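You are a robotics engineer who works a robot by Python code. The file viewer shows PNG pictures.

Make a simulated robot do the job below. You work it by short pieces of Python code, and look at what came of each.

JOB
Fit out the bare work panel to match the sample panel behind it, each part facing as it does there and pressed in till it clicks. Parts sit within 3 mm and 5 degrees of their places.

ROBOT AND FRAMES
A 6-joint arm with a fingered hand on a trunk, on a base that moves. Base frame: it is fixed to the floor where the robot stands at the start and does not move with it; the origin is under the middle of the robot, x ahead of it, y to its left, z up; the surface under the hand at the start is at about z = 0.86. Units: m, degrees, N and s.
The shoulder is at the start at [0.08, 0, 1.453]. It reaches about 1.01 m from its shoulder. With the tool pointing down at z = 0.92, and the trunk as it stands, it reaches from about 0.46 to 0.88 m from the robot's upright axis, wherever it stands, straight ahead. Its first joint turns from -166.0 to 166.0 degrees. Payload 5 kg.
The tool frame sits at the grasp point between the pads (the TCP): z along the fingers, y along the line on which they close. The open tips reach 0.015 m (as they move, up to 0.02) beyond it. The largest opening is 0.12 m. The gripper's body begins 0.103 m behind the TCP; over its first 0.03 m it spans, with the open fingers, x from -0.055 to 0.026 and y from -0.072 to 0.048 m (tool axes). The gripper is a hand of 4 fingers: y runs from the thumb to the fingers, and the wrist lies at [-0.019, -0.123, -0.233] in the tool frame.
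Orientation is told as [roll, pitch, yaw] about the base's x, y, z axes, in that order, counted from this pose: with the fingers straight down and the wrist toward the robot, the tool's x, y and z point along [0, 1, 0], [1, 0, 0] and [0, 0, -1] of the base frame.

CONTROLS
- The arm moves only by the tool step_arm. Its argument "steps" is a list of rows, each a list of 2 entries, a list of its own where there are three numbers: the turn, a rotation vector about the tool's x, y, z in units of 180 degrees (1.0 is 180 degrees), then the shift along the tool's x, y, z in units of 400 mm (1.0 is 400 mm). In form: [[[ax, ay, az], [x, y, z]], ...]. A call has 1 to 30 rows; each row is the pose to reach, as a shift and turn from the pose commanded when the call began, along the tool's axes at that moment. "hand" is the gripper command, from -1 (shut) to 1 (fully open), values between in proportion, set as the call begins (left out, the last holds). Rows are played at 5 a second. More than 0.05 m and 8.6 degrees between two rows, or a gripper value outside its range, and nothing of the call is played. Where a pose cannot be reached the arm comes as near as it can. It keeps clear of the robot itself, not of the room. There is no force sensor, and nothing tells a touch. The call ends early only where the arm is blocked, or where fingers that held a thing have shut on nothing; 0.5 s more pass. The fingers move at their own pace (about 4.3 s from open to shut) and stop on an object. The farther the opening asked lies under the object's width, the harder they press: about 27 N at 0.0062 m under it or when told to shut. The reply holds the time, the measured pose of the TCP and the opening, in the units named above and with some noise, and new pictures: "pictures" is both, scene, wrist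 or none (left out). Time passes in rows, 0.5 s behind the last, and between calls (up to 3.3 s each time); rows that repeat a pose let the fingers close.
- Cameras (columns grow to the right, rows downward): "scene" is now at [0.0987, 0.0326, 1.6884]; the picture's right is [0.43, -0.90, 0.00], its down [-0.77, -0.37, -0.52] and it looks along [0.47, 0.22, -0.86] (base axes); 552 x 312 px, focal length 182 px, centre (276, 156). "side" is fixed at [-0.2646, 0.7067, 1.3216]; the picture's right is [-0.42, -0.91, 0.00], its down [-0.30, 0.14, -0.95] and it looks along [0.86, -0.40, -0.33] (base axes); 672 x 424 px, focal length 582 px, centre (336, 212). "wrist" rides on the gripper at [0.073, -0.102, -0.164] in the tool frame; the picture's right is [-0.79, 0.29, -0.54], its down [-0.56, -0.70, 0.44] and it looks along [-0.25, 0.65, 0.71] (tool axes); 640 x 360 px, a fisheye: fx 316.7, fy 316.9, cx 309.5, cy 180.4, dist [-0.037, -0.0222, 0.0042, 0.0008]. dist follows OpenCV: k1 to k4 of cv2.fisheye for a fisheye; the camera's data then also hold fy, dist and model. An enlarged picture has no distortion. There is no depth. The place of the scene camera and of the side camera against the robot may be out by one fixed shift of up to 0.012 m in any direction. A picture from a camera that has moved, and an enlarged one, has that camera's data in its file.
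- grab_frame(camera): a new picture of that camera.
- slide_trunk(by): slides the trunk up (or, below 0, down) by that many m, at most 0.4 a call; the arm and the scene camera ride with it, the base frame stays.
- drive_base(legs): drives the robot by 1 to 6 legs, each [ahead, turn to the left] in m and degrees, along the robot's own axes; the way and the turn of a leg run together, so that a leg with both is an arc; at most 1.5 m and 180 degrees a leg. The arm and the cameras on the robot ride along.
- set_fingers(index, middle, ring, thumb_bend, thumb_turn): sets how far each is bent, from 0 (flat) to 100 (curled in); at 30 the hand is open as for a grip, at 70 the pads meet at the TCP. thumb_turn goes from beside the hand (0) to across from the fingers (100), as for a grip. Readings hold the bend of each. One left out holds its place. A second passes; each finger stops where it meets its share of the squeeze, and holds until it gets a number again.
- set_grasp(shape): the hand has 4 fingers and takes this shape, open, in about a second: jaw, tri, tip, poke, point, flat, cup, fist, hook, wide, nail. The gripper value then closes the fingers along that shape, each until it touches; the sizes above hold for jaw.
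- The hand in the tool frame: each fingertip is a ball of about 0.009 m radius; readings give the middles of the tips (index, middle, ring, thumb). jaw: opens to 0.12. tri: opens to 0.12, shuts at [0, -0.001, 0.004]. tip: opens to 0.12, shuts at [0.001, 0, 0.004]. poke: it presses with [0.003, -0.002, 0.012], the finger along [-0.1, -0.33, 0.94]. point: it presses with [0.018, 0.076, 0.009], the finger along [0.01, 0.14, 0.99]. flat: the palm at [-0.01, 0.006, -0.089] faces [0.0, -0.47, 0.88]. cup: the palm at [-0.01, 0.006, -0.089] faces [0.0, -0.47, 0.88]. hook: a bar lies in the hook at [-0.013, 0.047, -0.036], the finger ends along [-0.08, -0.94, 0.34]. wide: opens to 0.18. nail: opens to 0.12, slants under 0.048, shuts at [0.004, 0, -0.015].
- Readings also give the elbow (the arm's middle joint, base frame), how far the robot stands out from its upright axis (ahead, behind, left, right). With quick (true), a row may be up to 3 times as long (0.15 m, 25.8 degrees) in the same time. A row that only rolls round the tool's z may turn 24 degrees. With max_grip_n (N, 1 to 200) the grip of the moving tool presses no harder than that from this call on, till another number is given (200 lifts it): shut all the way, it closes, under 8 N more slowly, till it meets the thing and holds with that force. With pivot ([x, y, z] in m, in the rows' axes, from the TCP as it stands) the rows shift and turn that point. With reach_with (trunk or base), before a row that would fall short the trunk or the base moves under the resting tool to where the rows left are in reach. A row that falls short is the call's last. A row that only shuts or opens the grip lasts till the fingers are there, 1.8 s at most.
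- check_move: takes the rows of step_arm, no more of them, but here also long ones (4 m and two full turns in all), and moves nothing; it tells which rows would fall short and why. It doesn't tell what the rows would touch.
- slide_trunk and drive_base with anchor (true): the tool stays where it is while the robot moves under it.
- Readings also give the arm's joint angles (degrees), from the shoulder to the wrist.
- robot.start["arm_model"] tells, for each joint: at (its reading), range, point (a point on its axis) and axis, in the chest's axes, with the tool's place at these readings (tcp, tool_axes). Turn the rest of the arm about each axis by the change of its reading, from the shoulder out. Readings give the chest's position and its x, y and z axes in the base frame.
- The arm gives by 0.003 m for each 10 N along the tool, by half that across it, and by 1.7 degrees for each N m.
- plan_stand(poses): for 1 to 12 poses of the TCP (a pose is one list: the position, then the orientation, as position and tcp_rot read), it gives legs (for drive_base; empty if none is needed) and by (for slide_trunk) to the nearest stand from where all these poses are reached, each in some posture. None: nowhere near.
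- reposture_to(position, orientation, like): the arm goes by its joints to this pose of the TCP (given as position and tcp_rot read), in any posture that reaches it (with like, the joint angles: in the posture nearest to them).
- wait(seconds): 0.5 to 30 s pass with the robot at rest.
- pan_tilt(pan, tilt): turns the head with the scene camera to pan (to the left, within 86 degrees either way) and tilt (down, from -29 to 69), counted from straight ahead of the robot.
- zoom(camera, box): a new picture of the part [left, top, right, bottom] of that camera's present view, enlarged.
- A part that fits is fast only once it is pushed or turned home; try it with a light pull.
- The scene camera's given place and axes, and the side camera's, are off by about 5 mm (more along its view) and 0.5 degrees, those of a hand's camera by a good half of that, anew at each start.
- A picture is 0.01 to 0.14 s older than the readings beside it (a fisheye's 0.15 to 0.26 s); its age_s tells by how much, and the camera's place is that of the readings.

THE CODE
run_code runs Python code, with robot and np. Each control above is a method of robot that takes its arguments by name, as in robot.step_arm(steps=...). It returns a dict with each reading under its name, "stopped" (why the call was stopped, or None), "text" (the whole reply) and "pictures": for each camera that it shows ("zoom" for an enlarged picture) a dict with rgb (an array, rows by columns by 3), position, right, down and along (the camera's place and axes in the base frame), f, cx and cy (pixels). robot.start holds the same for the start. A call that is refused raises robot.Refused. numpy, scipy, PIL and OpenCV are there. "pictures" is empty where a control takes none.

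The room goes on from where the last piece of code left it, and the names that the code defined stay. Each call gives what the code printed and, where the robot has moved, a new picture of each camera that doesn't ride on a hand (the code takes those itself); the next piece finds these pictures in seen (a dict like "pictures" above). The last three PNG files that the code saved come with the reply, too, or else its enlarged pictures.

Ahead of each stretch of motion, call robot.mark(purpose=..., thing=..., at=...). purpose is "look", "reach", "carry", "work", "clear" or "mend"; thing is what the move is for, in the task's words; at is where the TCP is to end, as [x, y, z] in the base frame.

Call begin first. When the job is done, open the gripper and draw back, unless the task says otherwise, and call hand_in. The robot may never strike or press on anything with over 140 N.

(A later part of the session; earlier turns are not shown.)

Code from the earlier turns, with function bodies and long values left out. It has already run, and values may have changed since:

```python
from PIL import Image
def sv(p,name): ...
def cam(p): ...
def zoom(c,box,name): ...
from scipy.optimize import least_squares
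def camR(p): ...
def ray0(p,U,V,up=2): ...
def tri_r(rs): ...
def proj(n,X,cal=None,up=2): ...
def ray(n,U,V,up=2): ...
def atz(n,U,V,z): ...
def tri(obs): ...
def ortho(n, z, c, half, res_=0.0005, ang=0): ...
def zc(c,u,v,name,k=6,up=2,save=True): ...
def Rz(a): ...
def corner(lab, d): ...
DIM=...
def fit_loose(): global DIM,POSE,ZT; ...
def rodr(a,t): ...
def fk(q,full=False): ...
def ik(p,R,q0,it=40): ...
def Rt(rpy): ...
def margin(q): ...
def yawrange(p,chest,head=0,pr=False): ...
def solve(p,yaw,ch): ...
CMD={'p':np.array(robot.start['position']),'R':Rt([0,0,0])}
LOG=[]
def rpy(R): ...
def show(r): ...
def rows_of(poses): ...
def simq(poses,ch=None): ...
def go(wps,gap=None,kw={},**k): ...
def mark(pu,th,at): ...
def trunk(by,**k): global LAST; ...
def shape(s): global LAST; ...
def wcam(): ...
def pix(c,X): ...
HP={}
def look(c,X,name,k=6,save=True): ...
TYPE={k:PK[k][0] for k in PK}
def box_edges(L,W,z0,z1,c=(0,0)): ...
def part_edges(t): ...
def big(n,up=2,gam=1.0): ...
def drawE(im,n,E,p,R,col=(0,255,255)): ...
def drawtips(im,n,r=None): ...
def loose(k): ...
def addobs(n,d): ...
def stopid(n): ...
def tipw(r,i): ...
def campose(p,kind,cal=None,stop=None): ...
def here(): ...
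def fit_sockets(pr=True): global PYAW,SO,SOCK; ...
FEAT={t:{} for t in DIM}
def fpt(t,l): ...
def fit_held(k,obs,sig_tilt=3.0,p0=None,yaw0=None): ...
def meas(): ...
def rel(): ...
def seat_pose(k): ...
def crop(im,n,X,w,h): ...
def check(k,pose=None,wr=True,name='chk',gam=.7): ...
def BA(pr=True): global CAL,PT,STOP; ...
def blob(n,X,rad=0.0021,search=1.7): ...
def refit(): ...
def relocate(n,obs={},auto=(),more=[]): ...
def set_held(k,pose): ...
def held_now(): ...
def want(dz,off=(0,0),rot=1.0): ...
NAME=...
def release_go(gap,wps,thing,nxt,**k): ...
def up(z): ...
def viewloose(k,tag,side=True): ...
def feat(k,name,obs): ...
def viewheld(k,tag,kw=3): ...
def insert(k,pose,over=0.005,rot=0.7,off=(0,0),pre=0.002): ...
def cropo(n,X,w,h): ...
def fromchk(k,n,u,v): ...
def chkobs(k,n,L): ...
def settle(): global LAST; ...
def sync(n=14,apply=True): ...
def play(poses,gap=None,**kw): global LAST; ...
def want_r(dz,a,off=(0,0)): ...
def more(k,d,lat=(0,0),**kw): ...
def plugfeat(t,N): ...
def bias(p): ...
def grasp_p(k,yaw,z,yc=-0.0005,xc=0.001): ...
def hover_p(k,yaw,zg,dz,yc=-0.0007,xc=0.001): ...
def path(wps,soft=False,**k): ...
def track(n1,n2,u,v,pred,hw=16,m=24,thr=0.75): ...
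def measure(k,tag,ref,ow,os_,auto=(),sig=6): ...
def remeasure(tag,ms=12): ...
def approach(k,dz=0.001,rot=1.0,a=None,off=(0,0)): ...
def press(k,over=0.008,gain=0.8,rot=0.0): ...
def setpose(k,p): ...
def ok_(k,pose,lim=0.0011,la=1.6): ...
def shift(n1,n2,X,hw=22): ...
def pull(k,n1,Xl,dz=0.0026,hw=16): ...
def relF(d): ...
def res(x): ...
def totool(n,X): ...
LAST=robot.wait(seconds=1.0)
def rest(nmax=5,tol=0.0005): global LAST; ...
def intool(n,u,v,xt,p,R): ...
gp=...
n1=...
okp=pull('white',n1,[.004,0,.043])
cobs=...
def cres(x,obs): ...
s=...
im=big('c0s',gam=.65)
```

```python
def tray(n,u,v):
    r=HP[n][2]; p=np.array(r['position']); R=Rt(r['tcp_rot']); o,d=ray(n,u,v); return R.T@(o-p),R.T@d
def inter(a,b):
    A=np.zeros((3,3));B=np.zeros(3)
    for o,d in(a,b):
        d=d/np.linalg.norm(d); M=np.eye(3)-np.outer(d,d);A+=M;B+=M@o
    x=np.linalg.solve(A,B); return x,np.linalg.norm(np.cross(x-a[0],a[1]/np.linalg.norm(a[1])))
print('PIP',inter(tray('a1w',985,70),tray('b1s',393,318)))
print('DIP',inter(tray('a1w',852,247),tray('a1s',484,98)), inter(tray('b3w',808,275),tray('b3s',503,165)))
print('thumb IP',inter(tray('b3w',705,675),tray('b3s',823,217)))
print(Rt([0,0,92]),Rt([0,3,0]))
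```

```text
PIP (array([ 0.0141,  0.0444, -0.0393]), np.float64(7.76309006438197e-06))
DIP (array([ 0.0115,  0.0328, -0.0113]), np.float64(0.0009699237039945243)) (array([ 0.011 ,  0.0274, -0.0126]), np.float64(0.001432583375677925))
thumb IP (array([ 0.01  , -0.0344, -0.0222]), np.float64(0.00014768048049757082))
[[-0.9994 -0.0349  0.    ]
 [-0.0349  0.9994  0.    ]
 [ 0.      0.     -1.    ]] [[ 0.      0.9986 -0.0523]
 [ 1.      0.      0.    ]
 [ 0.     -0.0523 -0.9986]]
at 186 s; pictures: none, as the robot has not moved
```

```python
yc_=POSE['cover'][2]; ac=[0,-1.5,yc_]
hc=grasp_p('cover',yc_,0.895,yc=-0.0007,xc=0)
t=np.r_[CMD['p'][:2],0.955]
mark('clear',NAME['white'],t); play(here(),gap=0.040)
go([(t,rpy(CMD['R']))],v=0.03)
mark('reach',NAME['cover'],hc); shape('tri')
go([(np.r_[hc[:2]+[0,0.03],0.95],[0,-1.5,yc_-5]),(hc,ac)],gap=0.039,blend=0.03,soft=True)
look('wrist',np.r_[POSE['cover'][:2],0.866],'d0w',k=1.5,save=False); look('side',np.r_[POSE['cover'][:2],0.87],'d0s',save=False)
for n in('d0w','d0s'):
    im=big(n,gam=.7); drawE(im,n,part_edges('cover'),*loose('cover')); drawtips(im,n); Image.fromarray(im).save(n+'.png')
```

```text
t 187.5 pos [0.584, 0.1073, 0.9146] rot [0.6, 0.3, 10.0] err [-0.4 -1.4  0.9] gap 0.0412 stop None chest 1.5086
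   tips [[0.0006, 0.0288, 0.0049], [-0.0112, -0.0035, -0.0583], [-0.0324, -0.0075, -0.0663], [0.0004, -0.0307, 0.0031]] q [-9.6, 2.2, 0.0, 101.8, 0.7, -67.2, -0.1]
t 188.6 pos [0.584, 0.1091, 0.9568] rot [0.6, 0.3, 10.0] err [-0.4  0.4  1.8] gap 0.0412 stop None chest 1.5086
   tips [[0.0006, 0.0288, 0.0049], [-0.0111, -0.004, -0.056], [-0.0324, -0.0075, -0.0663], [0.0004, -0.0307, 0.0031]] q [-9.6, 3.2, 0.0, 107.6, 0.6, -74.0, 0.0]
t 189.5 pos [0.584, 0.109, 0.9565] rot [0.6, 0.3, 10.0] err [-0.4  0.3  1.5] gap 0.1117 stop None chest 1.5086
   tips [[0.0102, 0.0677, 0.0042], [-0.0122, 0.0655, 0.0052], [-0.0324, -0.0075, -0.0663], [0.0002, -0.0686, 0.0019]] q [-9.6, 3.2, 0.0, 107.5, 0.6, -74.0, 0.0]
[31.0, 33.0, 95.0, 34.0, 97.0]
t 193.1 pos [0.5992, -0.1054, 0.8949] rot [0.1, -1.7, 92.4] err [-1.6 -0.9 -0.2] gap 0.0389 stop None chest 1.5086
   tips [[0.0108, 0.028, 0.0054], [-0.0114, 0.029, 0.0042], [-0.0324, -0.0075, -0.0663], [0.0001, -0.0292, 0.0028]] q [23.2, 33.7, 0.0, 51.5, 35.2, -101.9, -113.5]
Traceback (most recent call last):
  File "code108", line 8, in <module>
    look('wrist',np.r_[POSE['cover'][:2],0.866],'d0w',k=1.5,save=False); look('side',np.r_[POSE['cover'][:2],0.87],'d0s',save=False)
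    ~~~~^^^^^^^^^^^^^^^^^^^^^^^^^^^^^^^^^^^^^^^^^^^^^^^^^^^^^^^^^^^^^^^
  File "code15", line 14, in look
    u,v=pix(c,X); p=zc(c,u,v,name,k=k,save=save); HP[name]=(CMD['p'].copy(),CMD['R'].copy(),LAST); return p
                    ~~^^^^^^^^^^^^^^^^^^^^^^^^^^
  File "code10", line 8, in zc
    z=robot.zoom(camera=c,box=[float(l),float(t),float(l+w),float(t+h)]); p=z['pictures']['zoom']; Z[name]=p; KIND[name]=c
Refused: -66.66666666666669 is not a number from 0 to 360
at 193 s; pictures: scene, side
```

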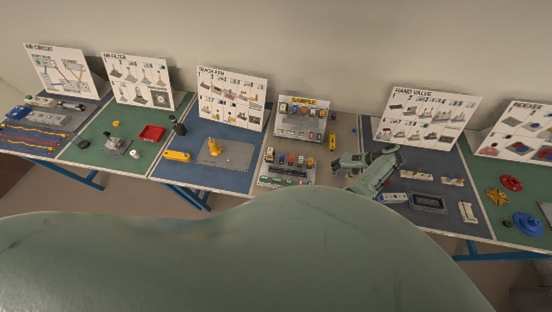

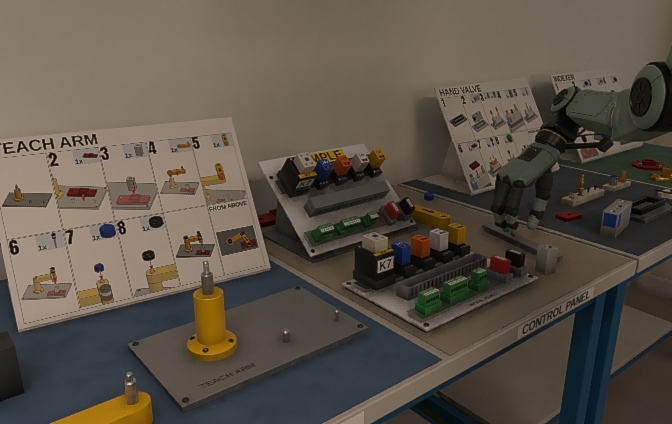

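```python
look('wrist',np.r_[POSE['cover'][:2],0.866],'d0w',k=1.8,save=False); look('side',np.r_[POSE['cover'][:2],0.87],'d0s',save=False)
for n in('d0w','d0s'):
    im=big(n,gam=.7); drawE(im,n,part_edges('cover'),*loose('cover')); drawtips(im,n); Image.fromarray(im).save(n+'.png')
```

```text
at 193 s; pictures: d0w.png, d0s.png
```

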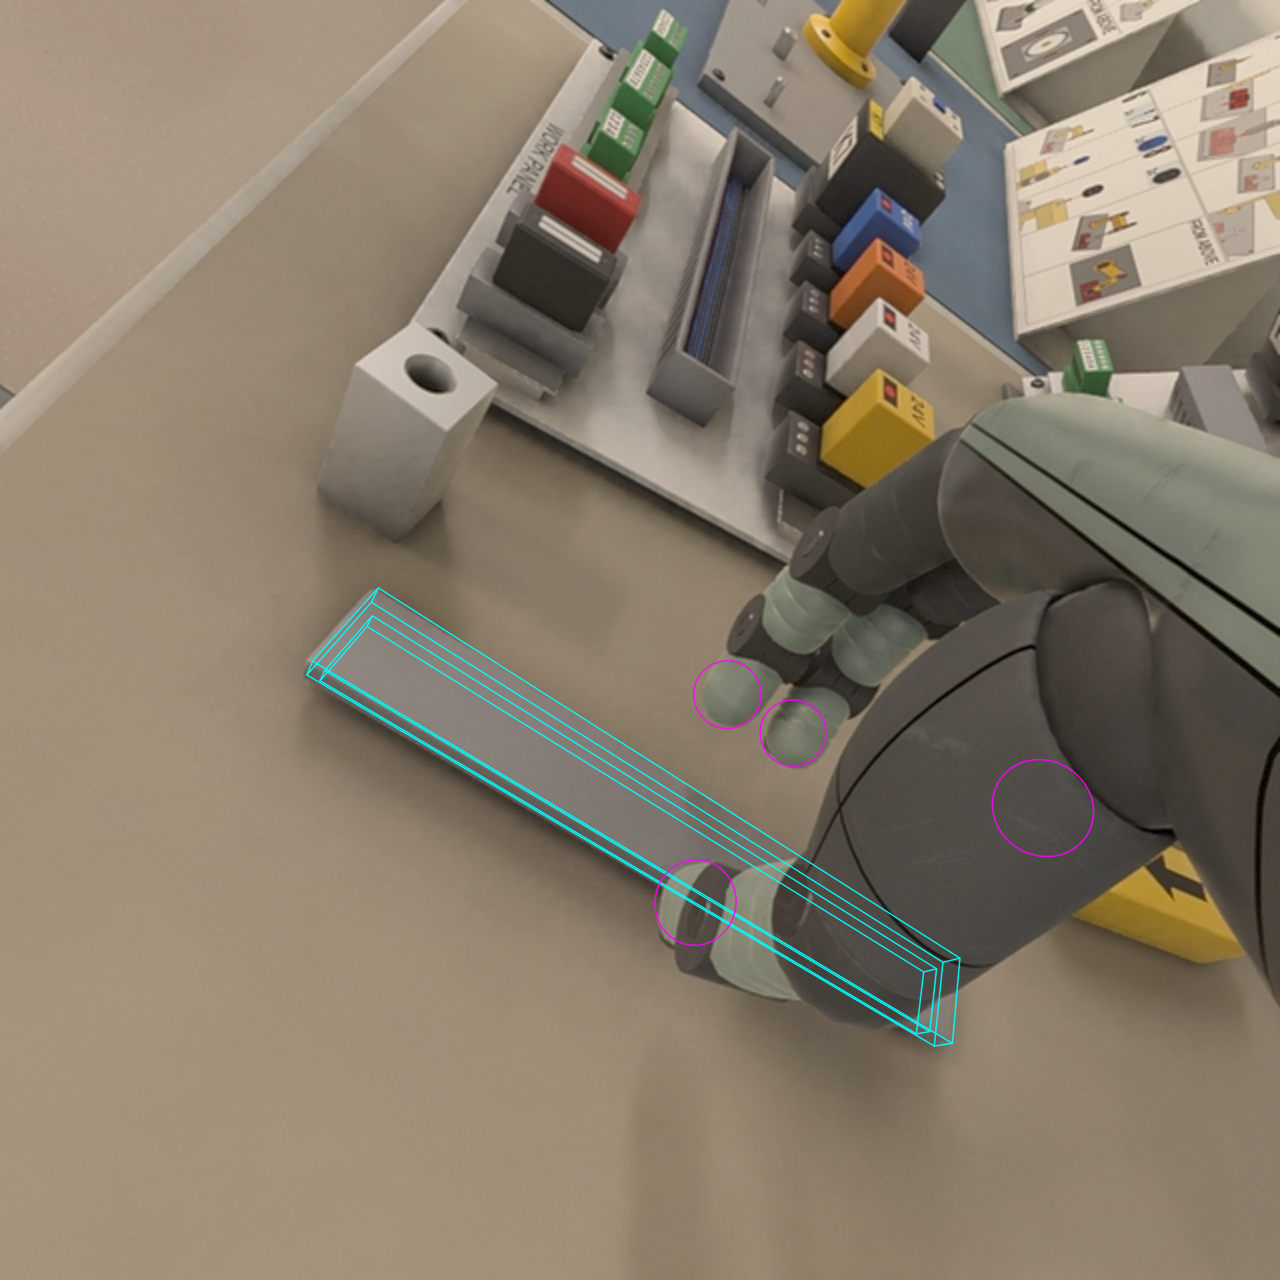

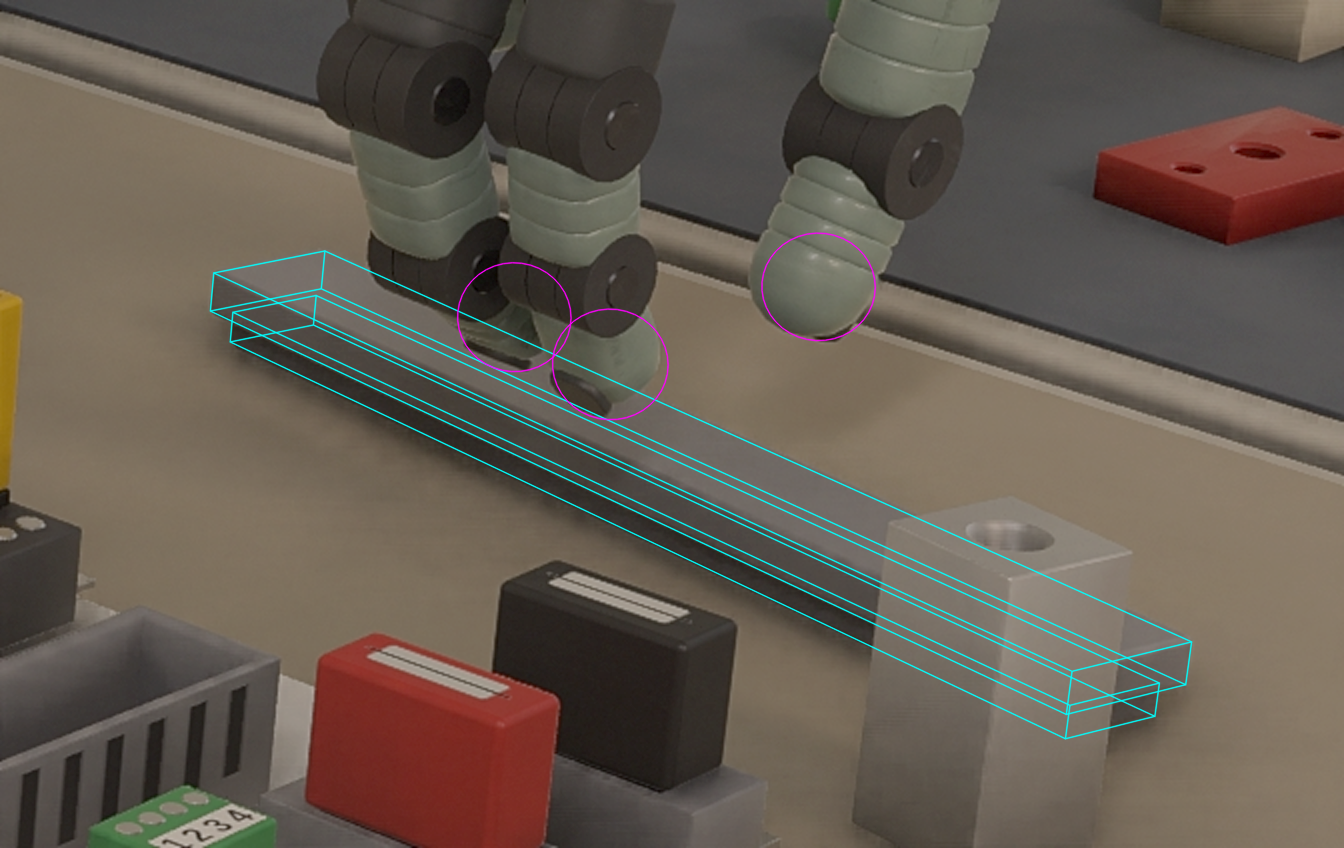

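```python
g=grasp_p('cover',yc_,ZT+0.0132,yc=-0.0007,xc=0); print(g)
for yy in(yc_,yc_-1,yc_-2):
    ps=path([(g,[0,-1.5,yy])],v=0.015); print(yy,simq(ps), robot.check_move(steps=rows_of(ps))['text'][:300])
for ch in(1.509,1.49,1.48):
    print(ch,solve(np.r_[SOCK['cover'][:2],0.885],PYAW,ch), solve(g,yc_,ch))
```

```text
[ 0.6008 -0.1045  0.8661]
92.52256261464936 [np.float64(14.2), np.float64(16.1), np.float64(17.8), np.float64(18.6)] every row is in reach
fingertips at the last pose, as now bent (base frame): [[0.588, -0.077, 0.863], [0.61, -0.075, 0.864], [0.634, -0.113, 0.933], [0.602, -0.134, 0.863]]
91.52256261464936 [np.float64(14.3), np.float64(16.2), np.float64(17.9), np.float64(18.8)] every row is in reach
fingertips at the last pose, as now bent (base frame): [[0.588, -0.077, 0.863], [0.61, -0.075, 0.864], [0.633, -0.114, 0.933], [0.601, -0.134, 0.863]]
90.52256261464936 [np.float64(14.3), np.float64(16.3), np.float64(18.1), np.float64(19.0)] every row is in reach
fingertips at the last pose, as now bent (base frame): [[0.589, -0.077, 0.863], [0.611, -0.076, 0.864], [0.633, -0.114, 0.933], [0.601, -0.134, 0.863]]
1.509 (array([-17.5958,  -7.454 , 106.8978,  -2.1567, -62.5095,   3.5301]), True) (array([  22.4791,   34.8355,   45.0271,   33.2708,  -96.3141, -116.1565]), True)
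1.49 (array([-17.5959,  -7.2416, 109.8863,  -2.0992, -65.7083,   3.3984]), True) (array([  22.4789,   33.6909,   50.3629,   33.5981,  -99.8119, -113.8241]), True)
1.48 (array([-17.596 ,  -7.0689, 111.4073,  -2.0726, -67.4008,   3.3314]), True) (array([  22.4788,   33.2557,   52.8402,   33.8115, -101.5106, -112.6708]), True)
at 193 s; pictures: scene, side
```

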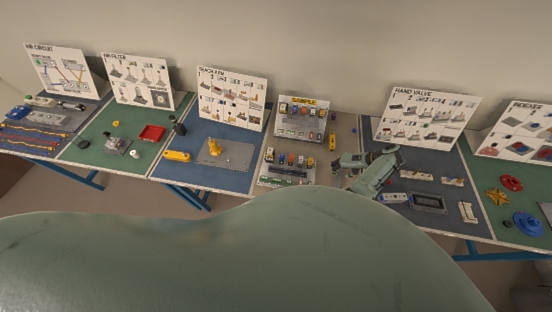

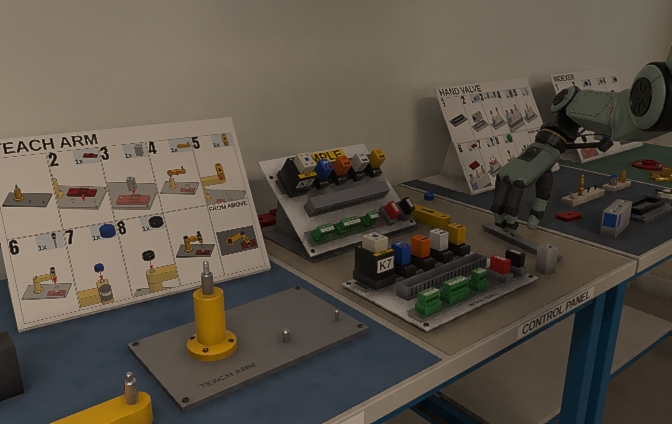

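```python
mark('reach',NAME['cover'],g)
go([(g,ac)],v=0.013,soft=True); play(here(),gap=0)
look('wrist',np.r_[POSE['cover'][:2],0.866],'d1w',k=2.5,save=False); look('side',np.r_[POSE['cover'][:2],0.87],'d1s',save=False)
for n in('d1w','d1s'):
    im=big(n,gam=.7); drawE(im,n,part_edges('cover')[:12],*loose('cover')); Image.fromarray(im).save(n+'.png')
print(LAST['chest axes'])
```

```text
t 194.5 pos [0.6001, -0.1043, 0.8678] rot [0.0, -1.7, 92.5] err [-0.7  0.2  1.7] gap 0.0391 stop None chest 1.5087
   tips [[0.0108, 0.028, 0.0054], [-0.0114, 0.029, 0.0042], [-0.0324, -0.0075, -0.0663], [0.0001, -0.0292, 0.0028]] q [23.2, 35.4, 0.0, 43.6, 34.5, -96.8, -117.0]
t 196.2 pos [0.6005, -0.1047, 0.8674] rot [0.0, -1.5, 92.5] err [-0.3 -0.2  1.3] gap 0.0206 stop None chest 1.5086
   tips [[0.0116, 0.0163, 0.0045], [-0.0108, 0.018, 0.0036], [-0.0328, -0.0081, -0.0732], [-0.0001, -0.0225, 0.003]] q [23.1, 35.4, 0.0, 43.6, 34.4, -96.7, -116.9]
[[1.0, 0.0, 0.0001], [0.0, 1.0, 0.0], [-0.0001, 0.0, 1.0]]
at 196 s; pictures: scene, side, d1w.png, d1s.png
```

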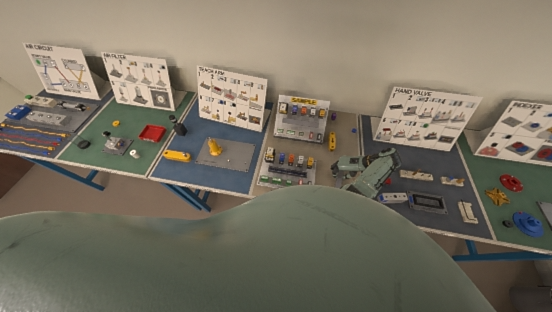

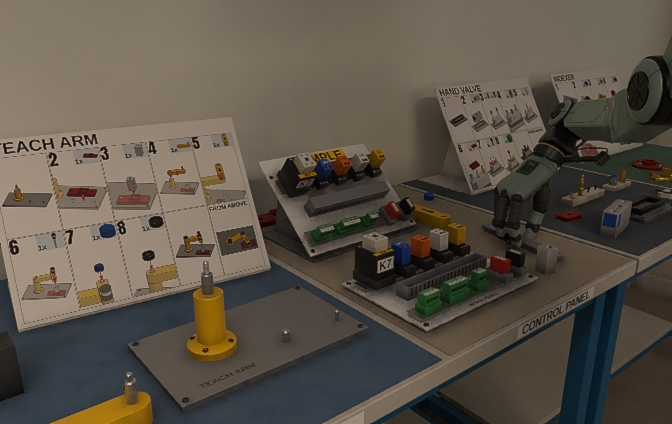

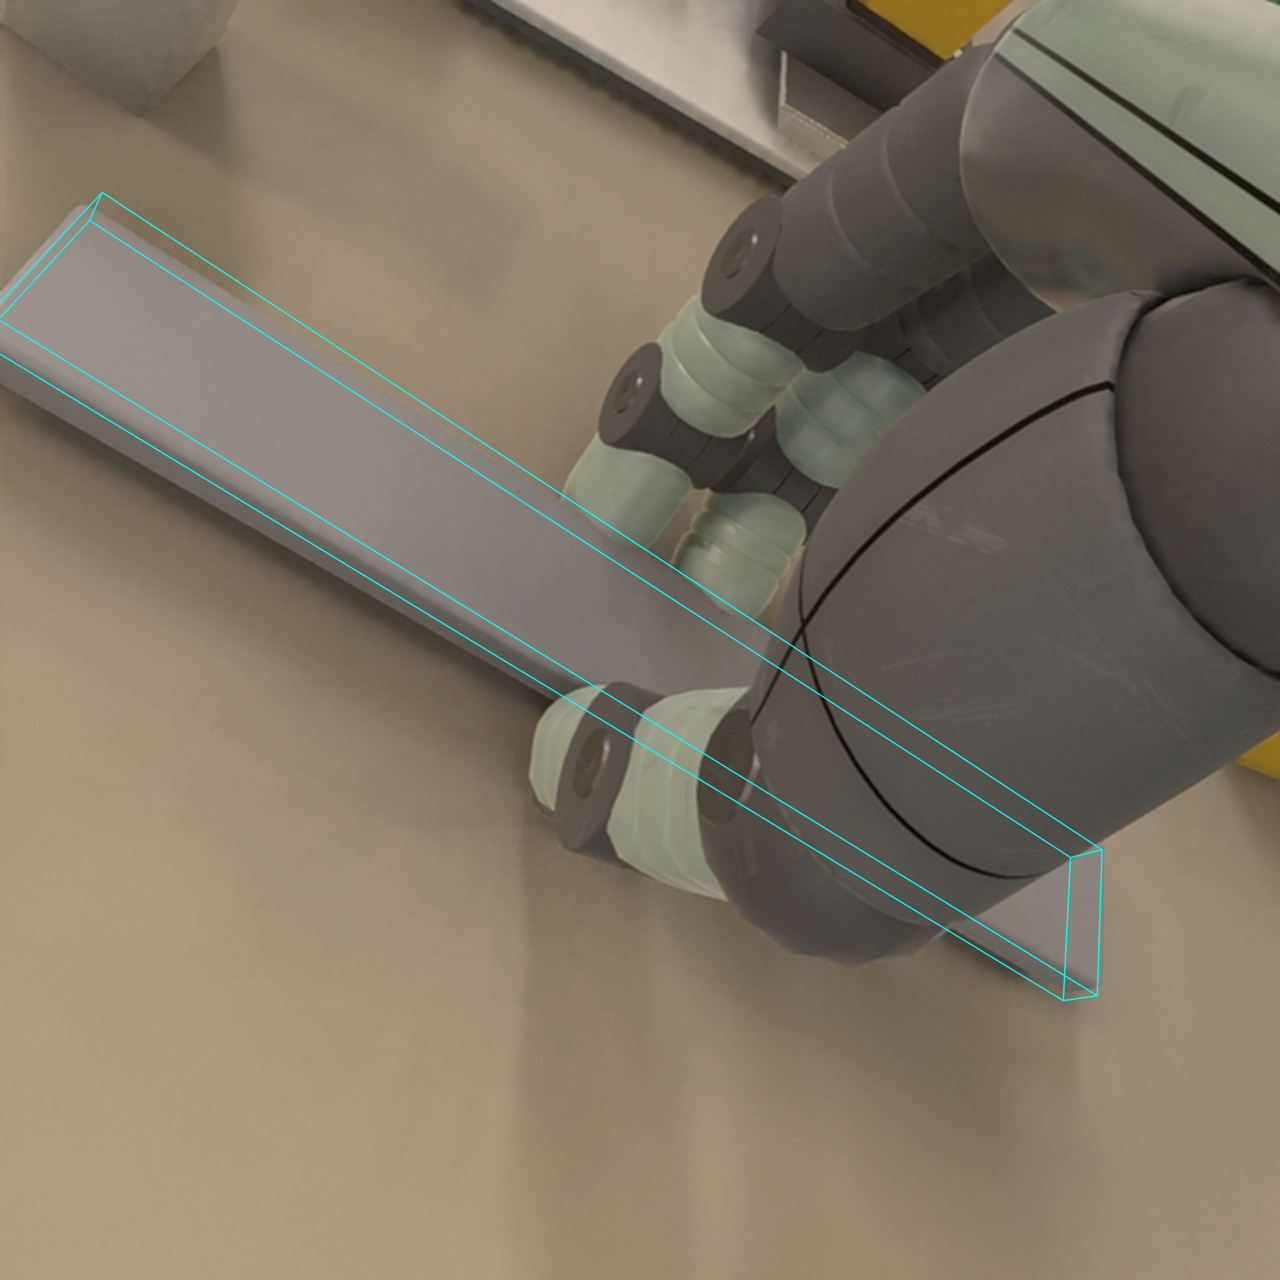

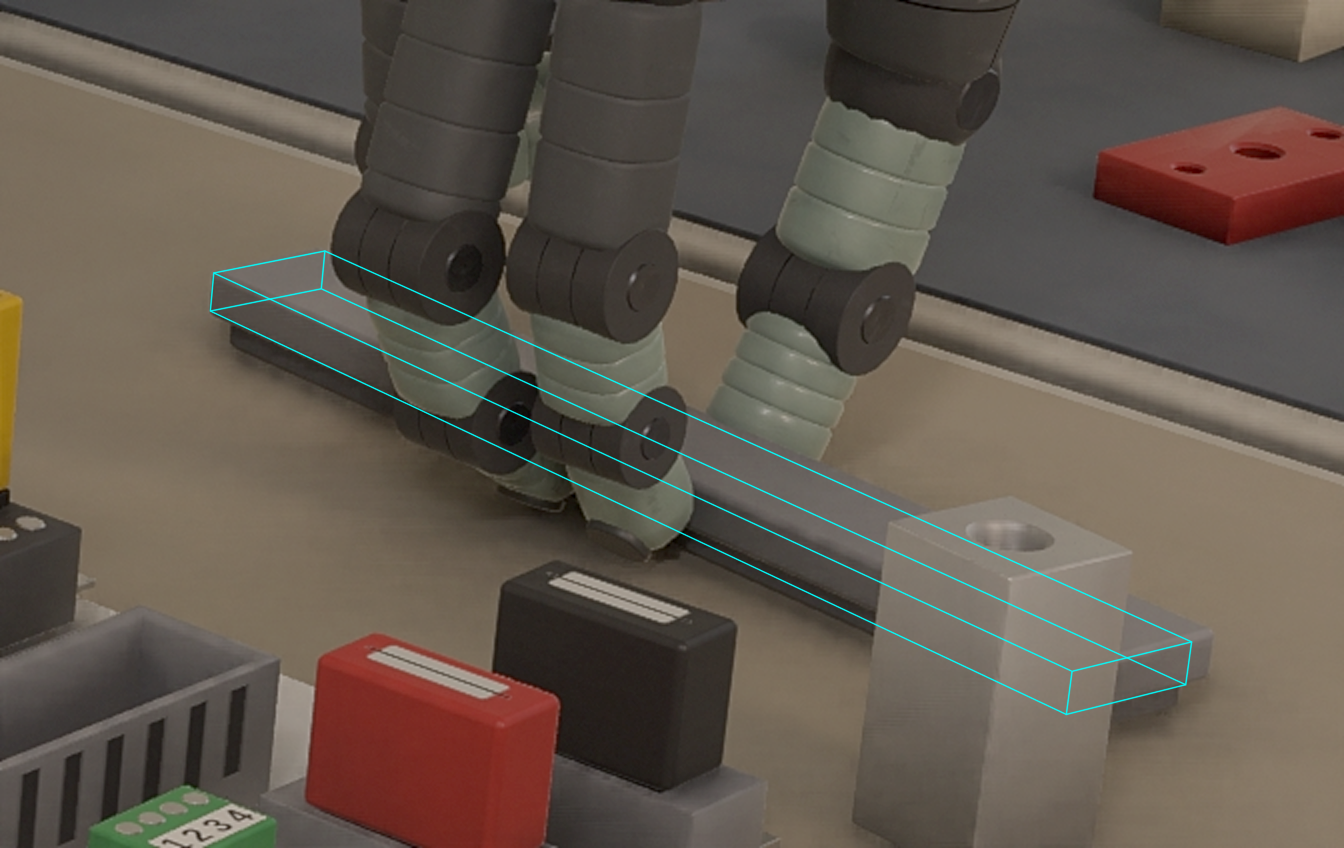

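```python
h=hover_p('cover',PYAW,0.8665,0.009,yc=-0.0025,xc=0); ap=[0,-1.5,PYAW-0.8]
mark('carry',NAME['cover'],h)
go([up(0.938),(np.r_[0.535,0.035,0.945],[0,-1.5,28]),(np.r_[h[:2],0.935],ap),(h,ap)],blend=0.018,soft=True,v=0.028,w=7)
print(rest(5))
def viewcover(tag):
    X=SOCK['cover']+[0,0,.008]
    look('wrist',X,tag+'w',k=1.8,save=False); look('side',X,tag+'s',save=False)
    look('wrist',X+Rz(PYAW)@[0,0.09,0],tag+'l',k=4,save=False); look('wrist',X-Rz(PYAW)@[0.005,0.095,0],tag+'r',k=6,save=False)
    Image.fromarray(big(tag+'w',gam=.75)).save(tag+'w.png'); Image.fromarray(big(tag+'s',gam=.65)).save(tag+'s.png')
viewcover('d2')
```

```text
t 200.3 pos [0.5063, 0.1491, 0.9084] rot [0.1, -1.3, 13.8] err [-0.6 -0.2 -0.2] gap 0.0206 stop None chest 1.5086
   tips [[0.0115, 0.0172, 0.0048], [-0.0108, 0.018, 0.0036], [-0.0328, -0.0045, -0.0786], [-0.0001, -0.0225, 0.003]] q [-17.9, -8.0, 0.0, 110.9, -2.7, -64.7, 4.4]
t 201.0 pos [0.5064, 0.149, 0.9085] rot [0.1, -1.4, 13.9] err [-0.5 -0.3 -0.1] gap 0.0206 stop None chest 1.5086
   tips [[0.0115, 0.0172, 0.0048], [-0.0108, 0.018, 0.0036], [-0.0328, -0.0045, -0.0786], [-0.0001, -0.0225, 0.003]] q [-17.9, -8.0, 0.0, 110.9, -2.7, -64.7, 4.4]
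True
at 201 s; pictures: scene, side, d2w.png, d2s.png
```

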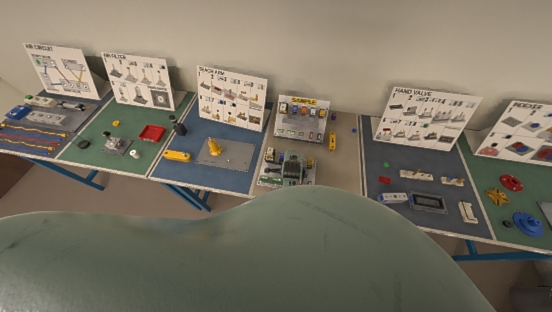

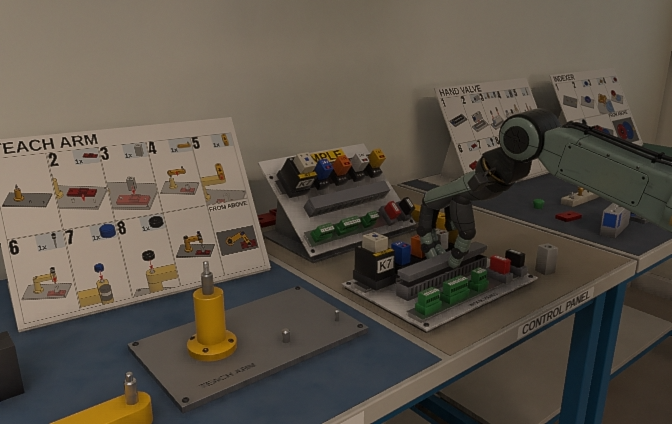

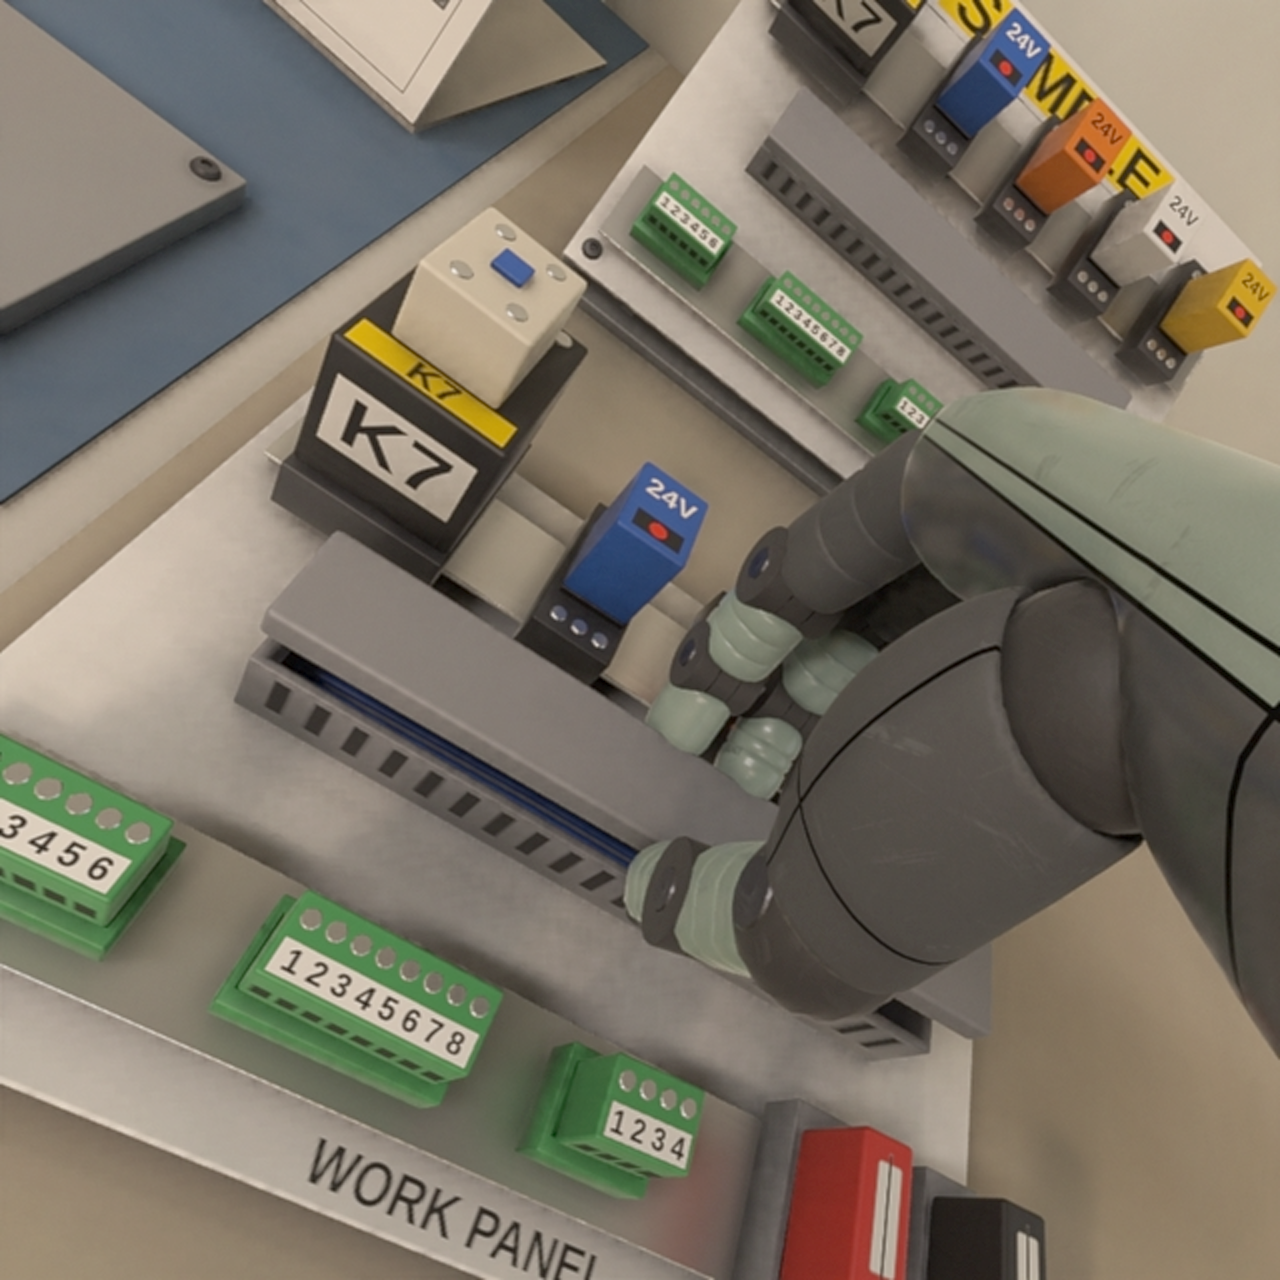

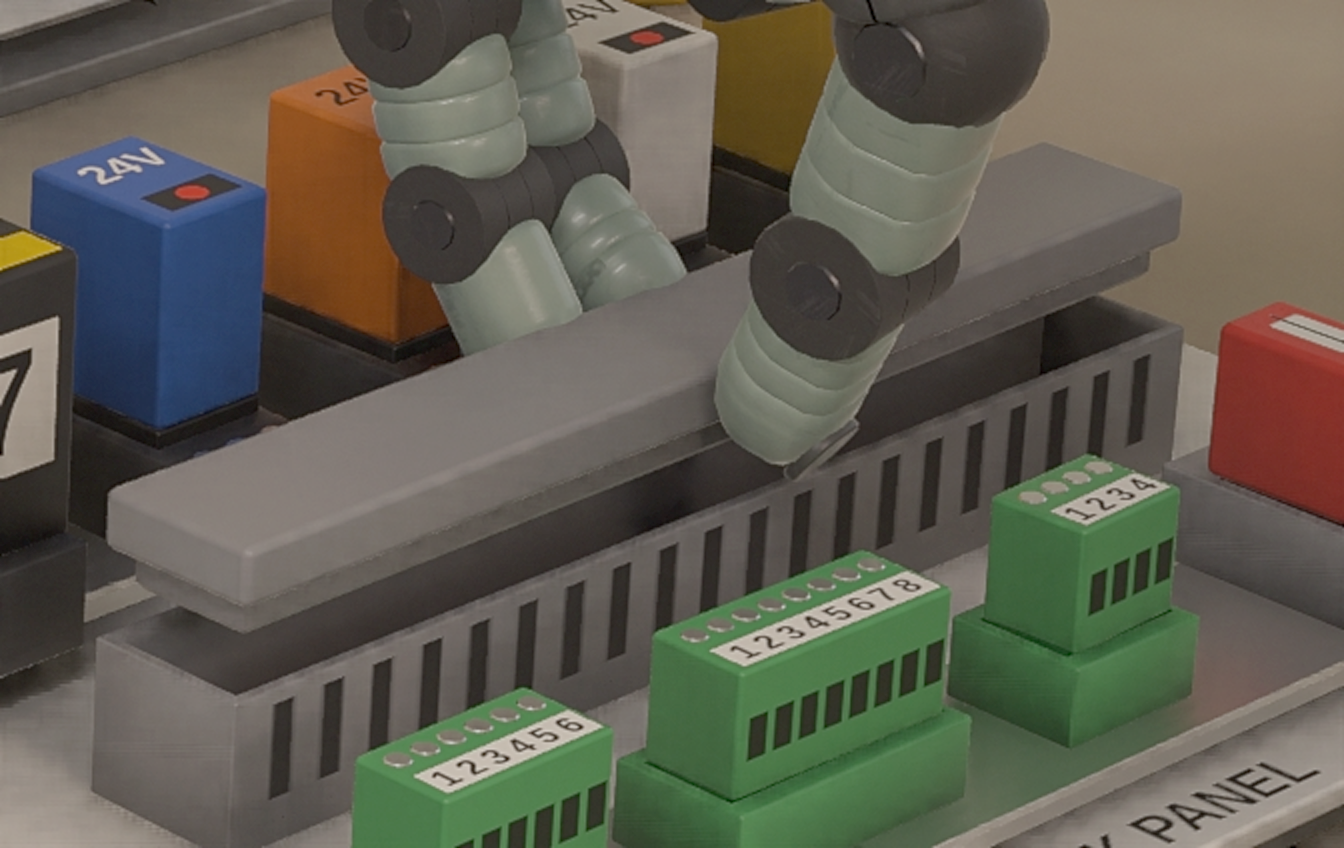

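```python
Image.fromarray(big('d2l',gam=.8)).save('d2l.png'); Image.fromarray(big('d2r',gam=.8)).save('d2r.png')
for n in('d2l','d2r','d2w','d2s'):
    print(n,{k:np.round(proj(n,PT[k])[0]).astype(int).tolist() for k in PT if np.all((proj(n,PT[k])[0]>0)&(proj(n,PT[k])[0]<1300))})
```

```text
d2l {'BL': [774, 46], 's1f': [1284, 622], '_KFL': [592, 240], '_KBR': [1172, 199], '_KFR': [961, 483], '_g6BR': [380, 1130], '_g8BL': [612, 1243], '_coverFL': [522, 695], '_coverBL': [680, 513], 'SkyBR': [1137, 163], 'SkyFR': [1108, 207], 'g6d6': [269, 1101]}
d2r {'s4f': [637, 177], '_coverFR': [555, 749], '_coverBR': [575, 456], '_redBL': [135, 903], '_redBR': [313, 994], '_blackBL': [539, 1121], '_blackBR': [704, 1205]}
d2w {'BL': [365, 386], 's1b': [629, 540], 's1f': [582, 630], 's2b': [750, 626], 's2f': [719, 721], 's3b': [860, 704], 's3f': [842, 803], 's4b': [960, 776], 's4f': [954, 877], 'blue': [683, 380], 'white': [1069, 714], 'aux': [281, 76], 'tsc': [213, 173], 'BR': [970, 809], '_KFL': [288, 468], '_KBL': [407, 359], '_KBR': [535, 451], '_KFR': [445, 571], '_g6BL': [9, 749], '_g6BR': [198, 846], '_g6FR': [116, 949], '_g8FL': [226, 999], '_g8BL': [297, 894], '_g8BR': [495, 994], '_g8FR': [447, 1102], '_g4FL': [543, 1146], '_g4BL': [580, 1038], '_g4BR': [676, 1089], '_g4FR': [646, 1194], '_coverFL': [259, 661], '_coverBL': [326, 584], '_coverFR': [929, 1051], '_coverBR': [935, 962], '_redBL': [801, 1098], '_redBR': [856, 1126], '_blackBL': [924, 1164], '_blackBR': [974, 1190], 'SkyFL': [352, 343], 'SkyBL': [370, 327], 'SkyBR': [519, 435], 'SkyFR': [507, 454], 'g4d4': [691, 1105], 'g6d1': [0, 761], 'g6d6': [151, 834]}
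d2s {'FL': [453, 1128], 's1b': [42, 356], 's1f': [243, 446], 's2b': [274, 275], 's2f': [476, 360], 's3b': [494, 199], 's3f': [696, 279], 's4b': [703, 126], 's4f': [905, 203], 'BR': [761, 190], '_KFR': [88, 542], '_g6FL': [440, 948], '_g6BL': [316, 887], '_g6BR': [512, 804], '_g6FR': [635, 863], '_g8FL': [741, 815], '_g8BL': [617, 758], '_g8BR': [846, 661], '_g8FR': [972, 715], '_g4FL': [1078, 670], '_g4BL': [951, 617], '_g4BR': [1077, 565], '_g4FR': [1199, 615], '_coverFL': [234, 704], '_coverBL': [97, 639], '_coverFR': [1185, 326], '_coverBR': [1045, 274], '_redBL': [1167, 463], '_redBR': [1243, 431], 'SkyBR': [20, 233], 'SkyFR': [63, 247], 'g4d4': [1100, 468], 'g6d1': [397, 761], 'g6d6': [530, 704]}
at 201 s; pictures: d2l.png, d2r.png
```

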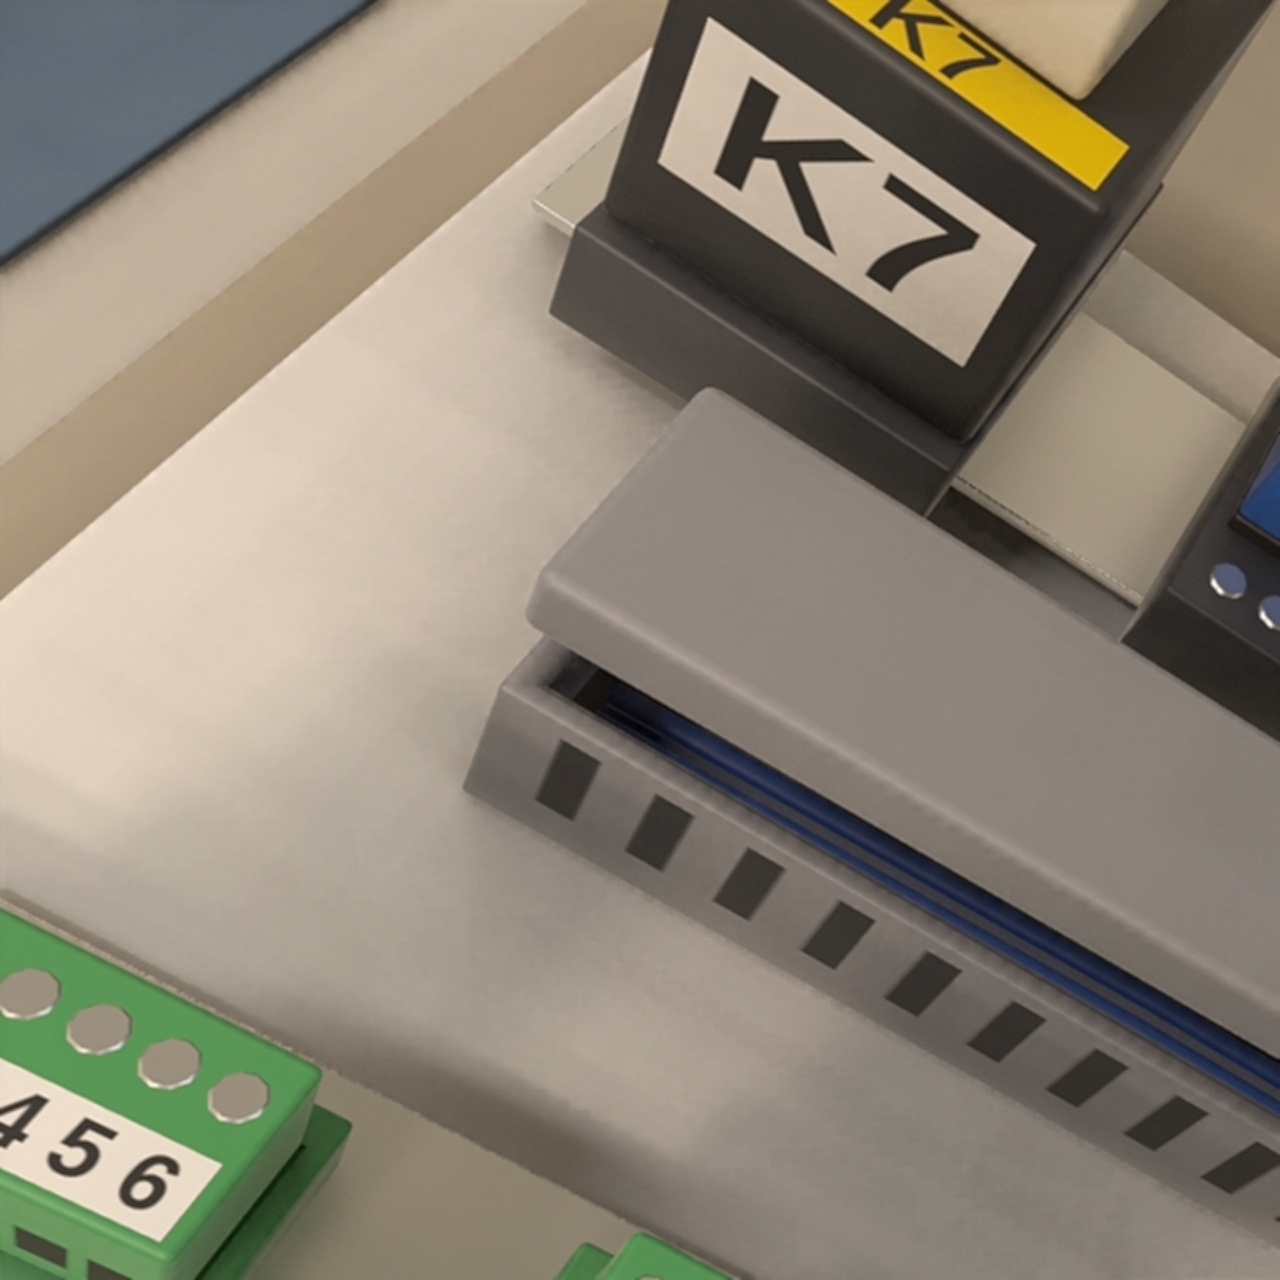

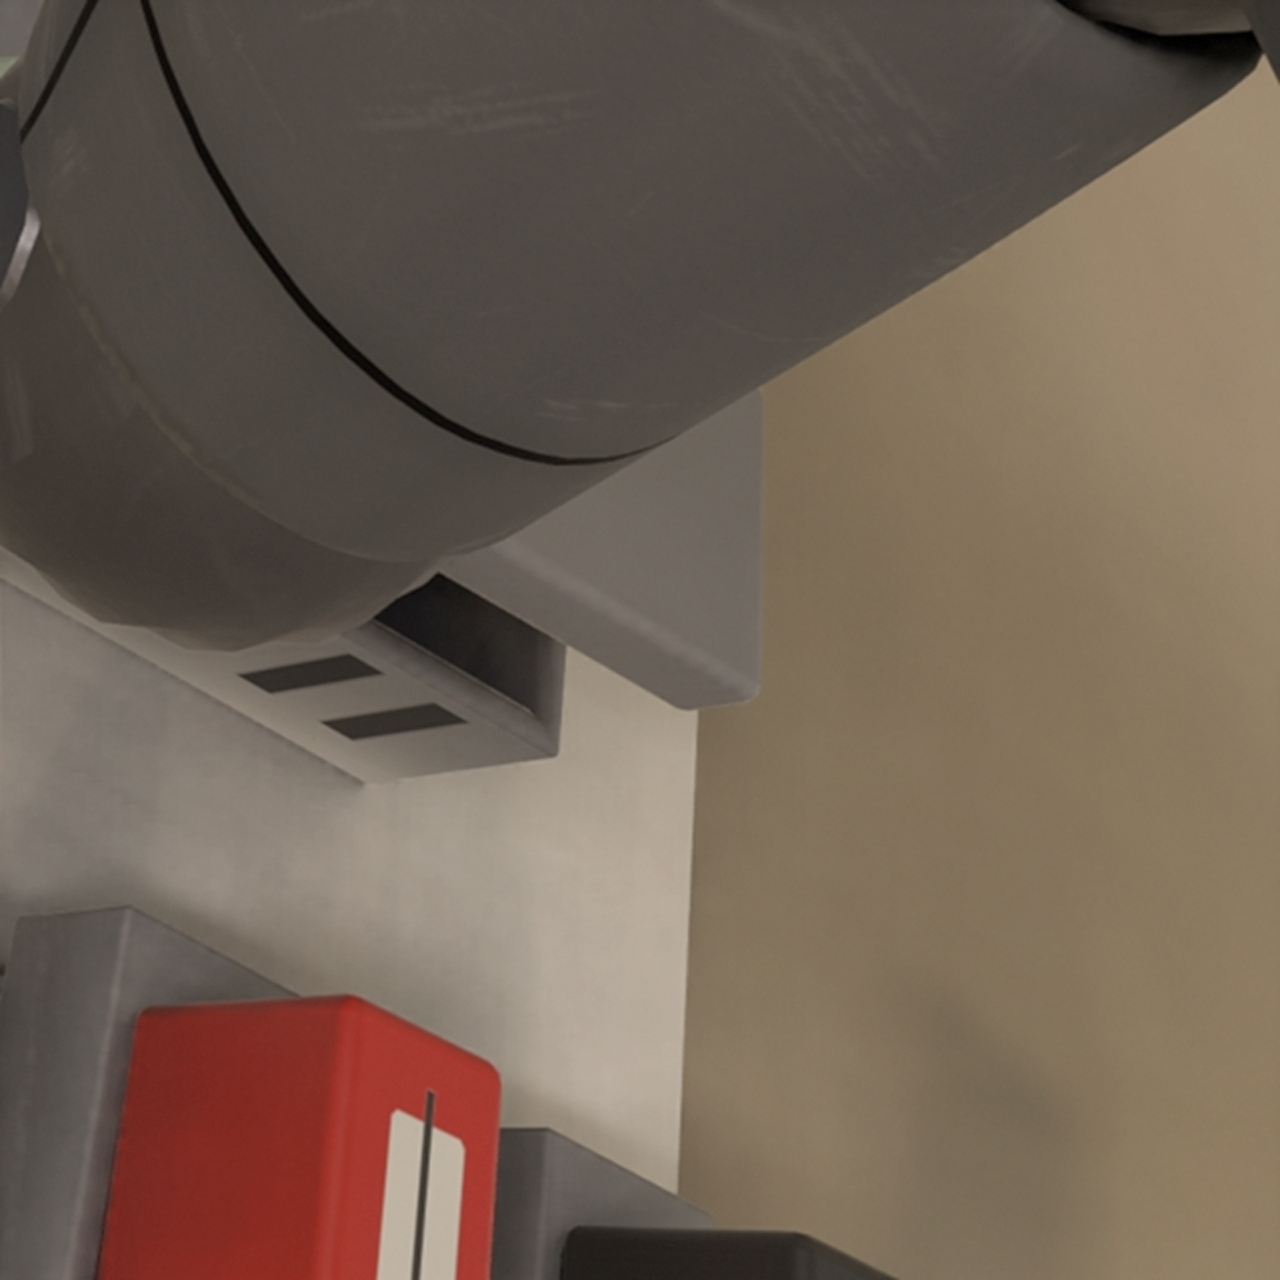

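```python
refw={'s1f':(578,626),'g4d4':(688,1107),'g6d6':(138,832)}
refm=[('d2l','_coverFL',502,684),('d2l','_KFL',577,226),('d2l','_KFR',950,472),('d2l','SkyFR',1098,191),('d2r','_coverFR',558,757),('d2r','_redBL',131,906)]
relocate('d2w',refw,more=refm)
cob=[('d2s',l,*uv) for l,uv in {'tBL':(108,491),'bBL':(106,546),'tFL':(247,553),'bFL':(244,607),'fBL':(138,584),'fFL':(244,633),'tBR':(1046,142),'tFR':(1183,192),'bFR':(1180,238),'fFR':(1148,271)}.items()]
cob+=[('d2l','tBL',706,382),('d2l','tFL',542,573),('d2l','bFL',524,620),('d2l','tBL-tBR',1200,684),('d2r','tFR',759,697),('d2r','bFR',689,712),('d2r','tFR-tBR',763,420)]
gp=fit_held('cover',cob,sig_tilt=6); set_held('cover',gp)
def ends(pose):
    for s in(1,-1): print('LR'[s<0],np.round(Rz(PYAW).T@(pose[0]+pose[1]@[0,s*.1,0]-SOCK['cover'])*1000-[0,s*100,0],2))
ends(gp)
ims=[]
for n,X in(('d2l',PT['_coverFL']+[0,0,.01]),('d2r',PT['_coverFR']+[0,0,.01])):
    im=big(n,gam=.8); drawE(im,n,part_edges('cover')[:12],*gp); drawE(im,n,box_edges(.0264,.2068,-0.024,0),SOCK['cover'],Rz(PYAW)); ims.append(crop(im,n,X,672,600))
im=big('d2s',gam=.65); drawE(im,'d2s',part_edges('cover'),*gp); drawE(im,'d2s',box_edges(.0264,.2068,-0.024,0),SOCK['cover'],Rz(PYAW))
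Image.fromarray(np.vstack([np.hstack(ims),im[100:780]])).save('v.png'); print(want(0.001))
```

```text
reloc d2w ['s1f', 'g4d4', 'g6d6', '_coverFL', '_KFL', '_KFR', 'SkyFR', '_coverFR', '_redBL'] [0.41 0.86 2.49] [ 0.9  0.6  0.3 -0.   0.2 -1.   0.6  0.5 -0.5 -0.3  0.2  0.  -0.6  0.2 -0.7 -1.7  0.4  1.7]
cover foot vs socket (back,left,up) mm [0.32 0.25 8.93] rot [0.17 0.64 0.87] sd [0.11 0.08 0.1  0.05 0.39 0.05]
   res [-1  1 -1 -4  1  1  2 -2 -5  0 -6 -2 -2 -1  2 -3  1 -4  3 -3  5  4 -1  4  0 -1 -8  0 -1  1 -3 -2  3  0]
L [-1.21  0.24  9.24]
R [1.84 0.26 8.62]
(array([0.5065, 0.1489, 0.9007]), array([-0.16  , -2.1447, 12.7495]))
at 201 s; pictures: v.png
```

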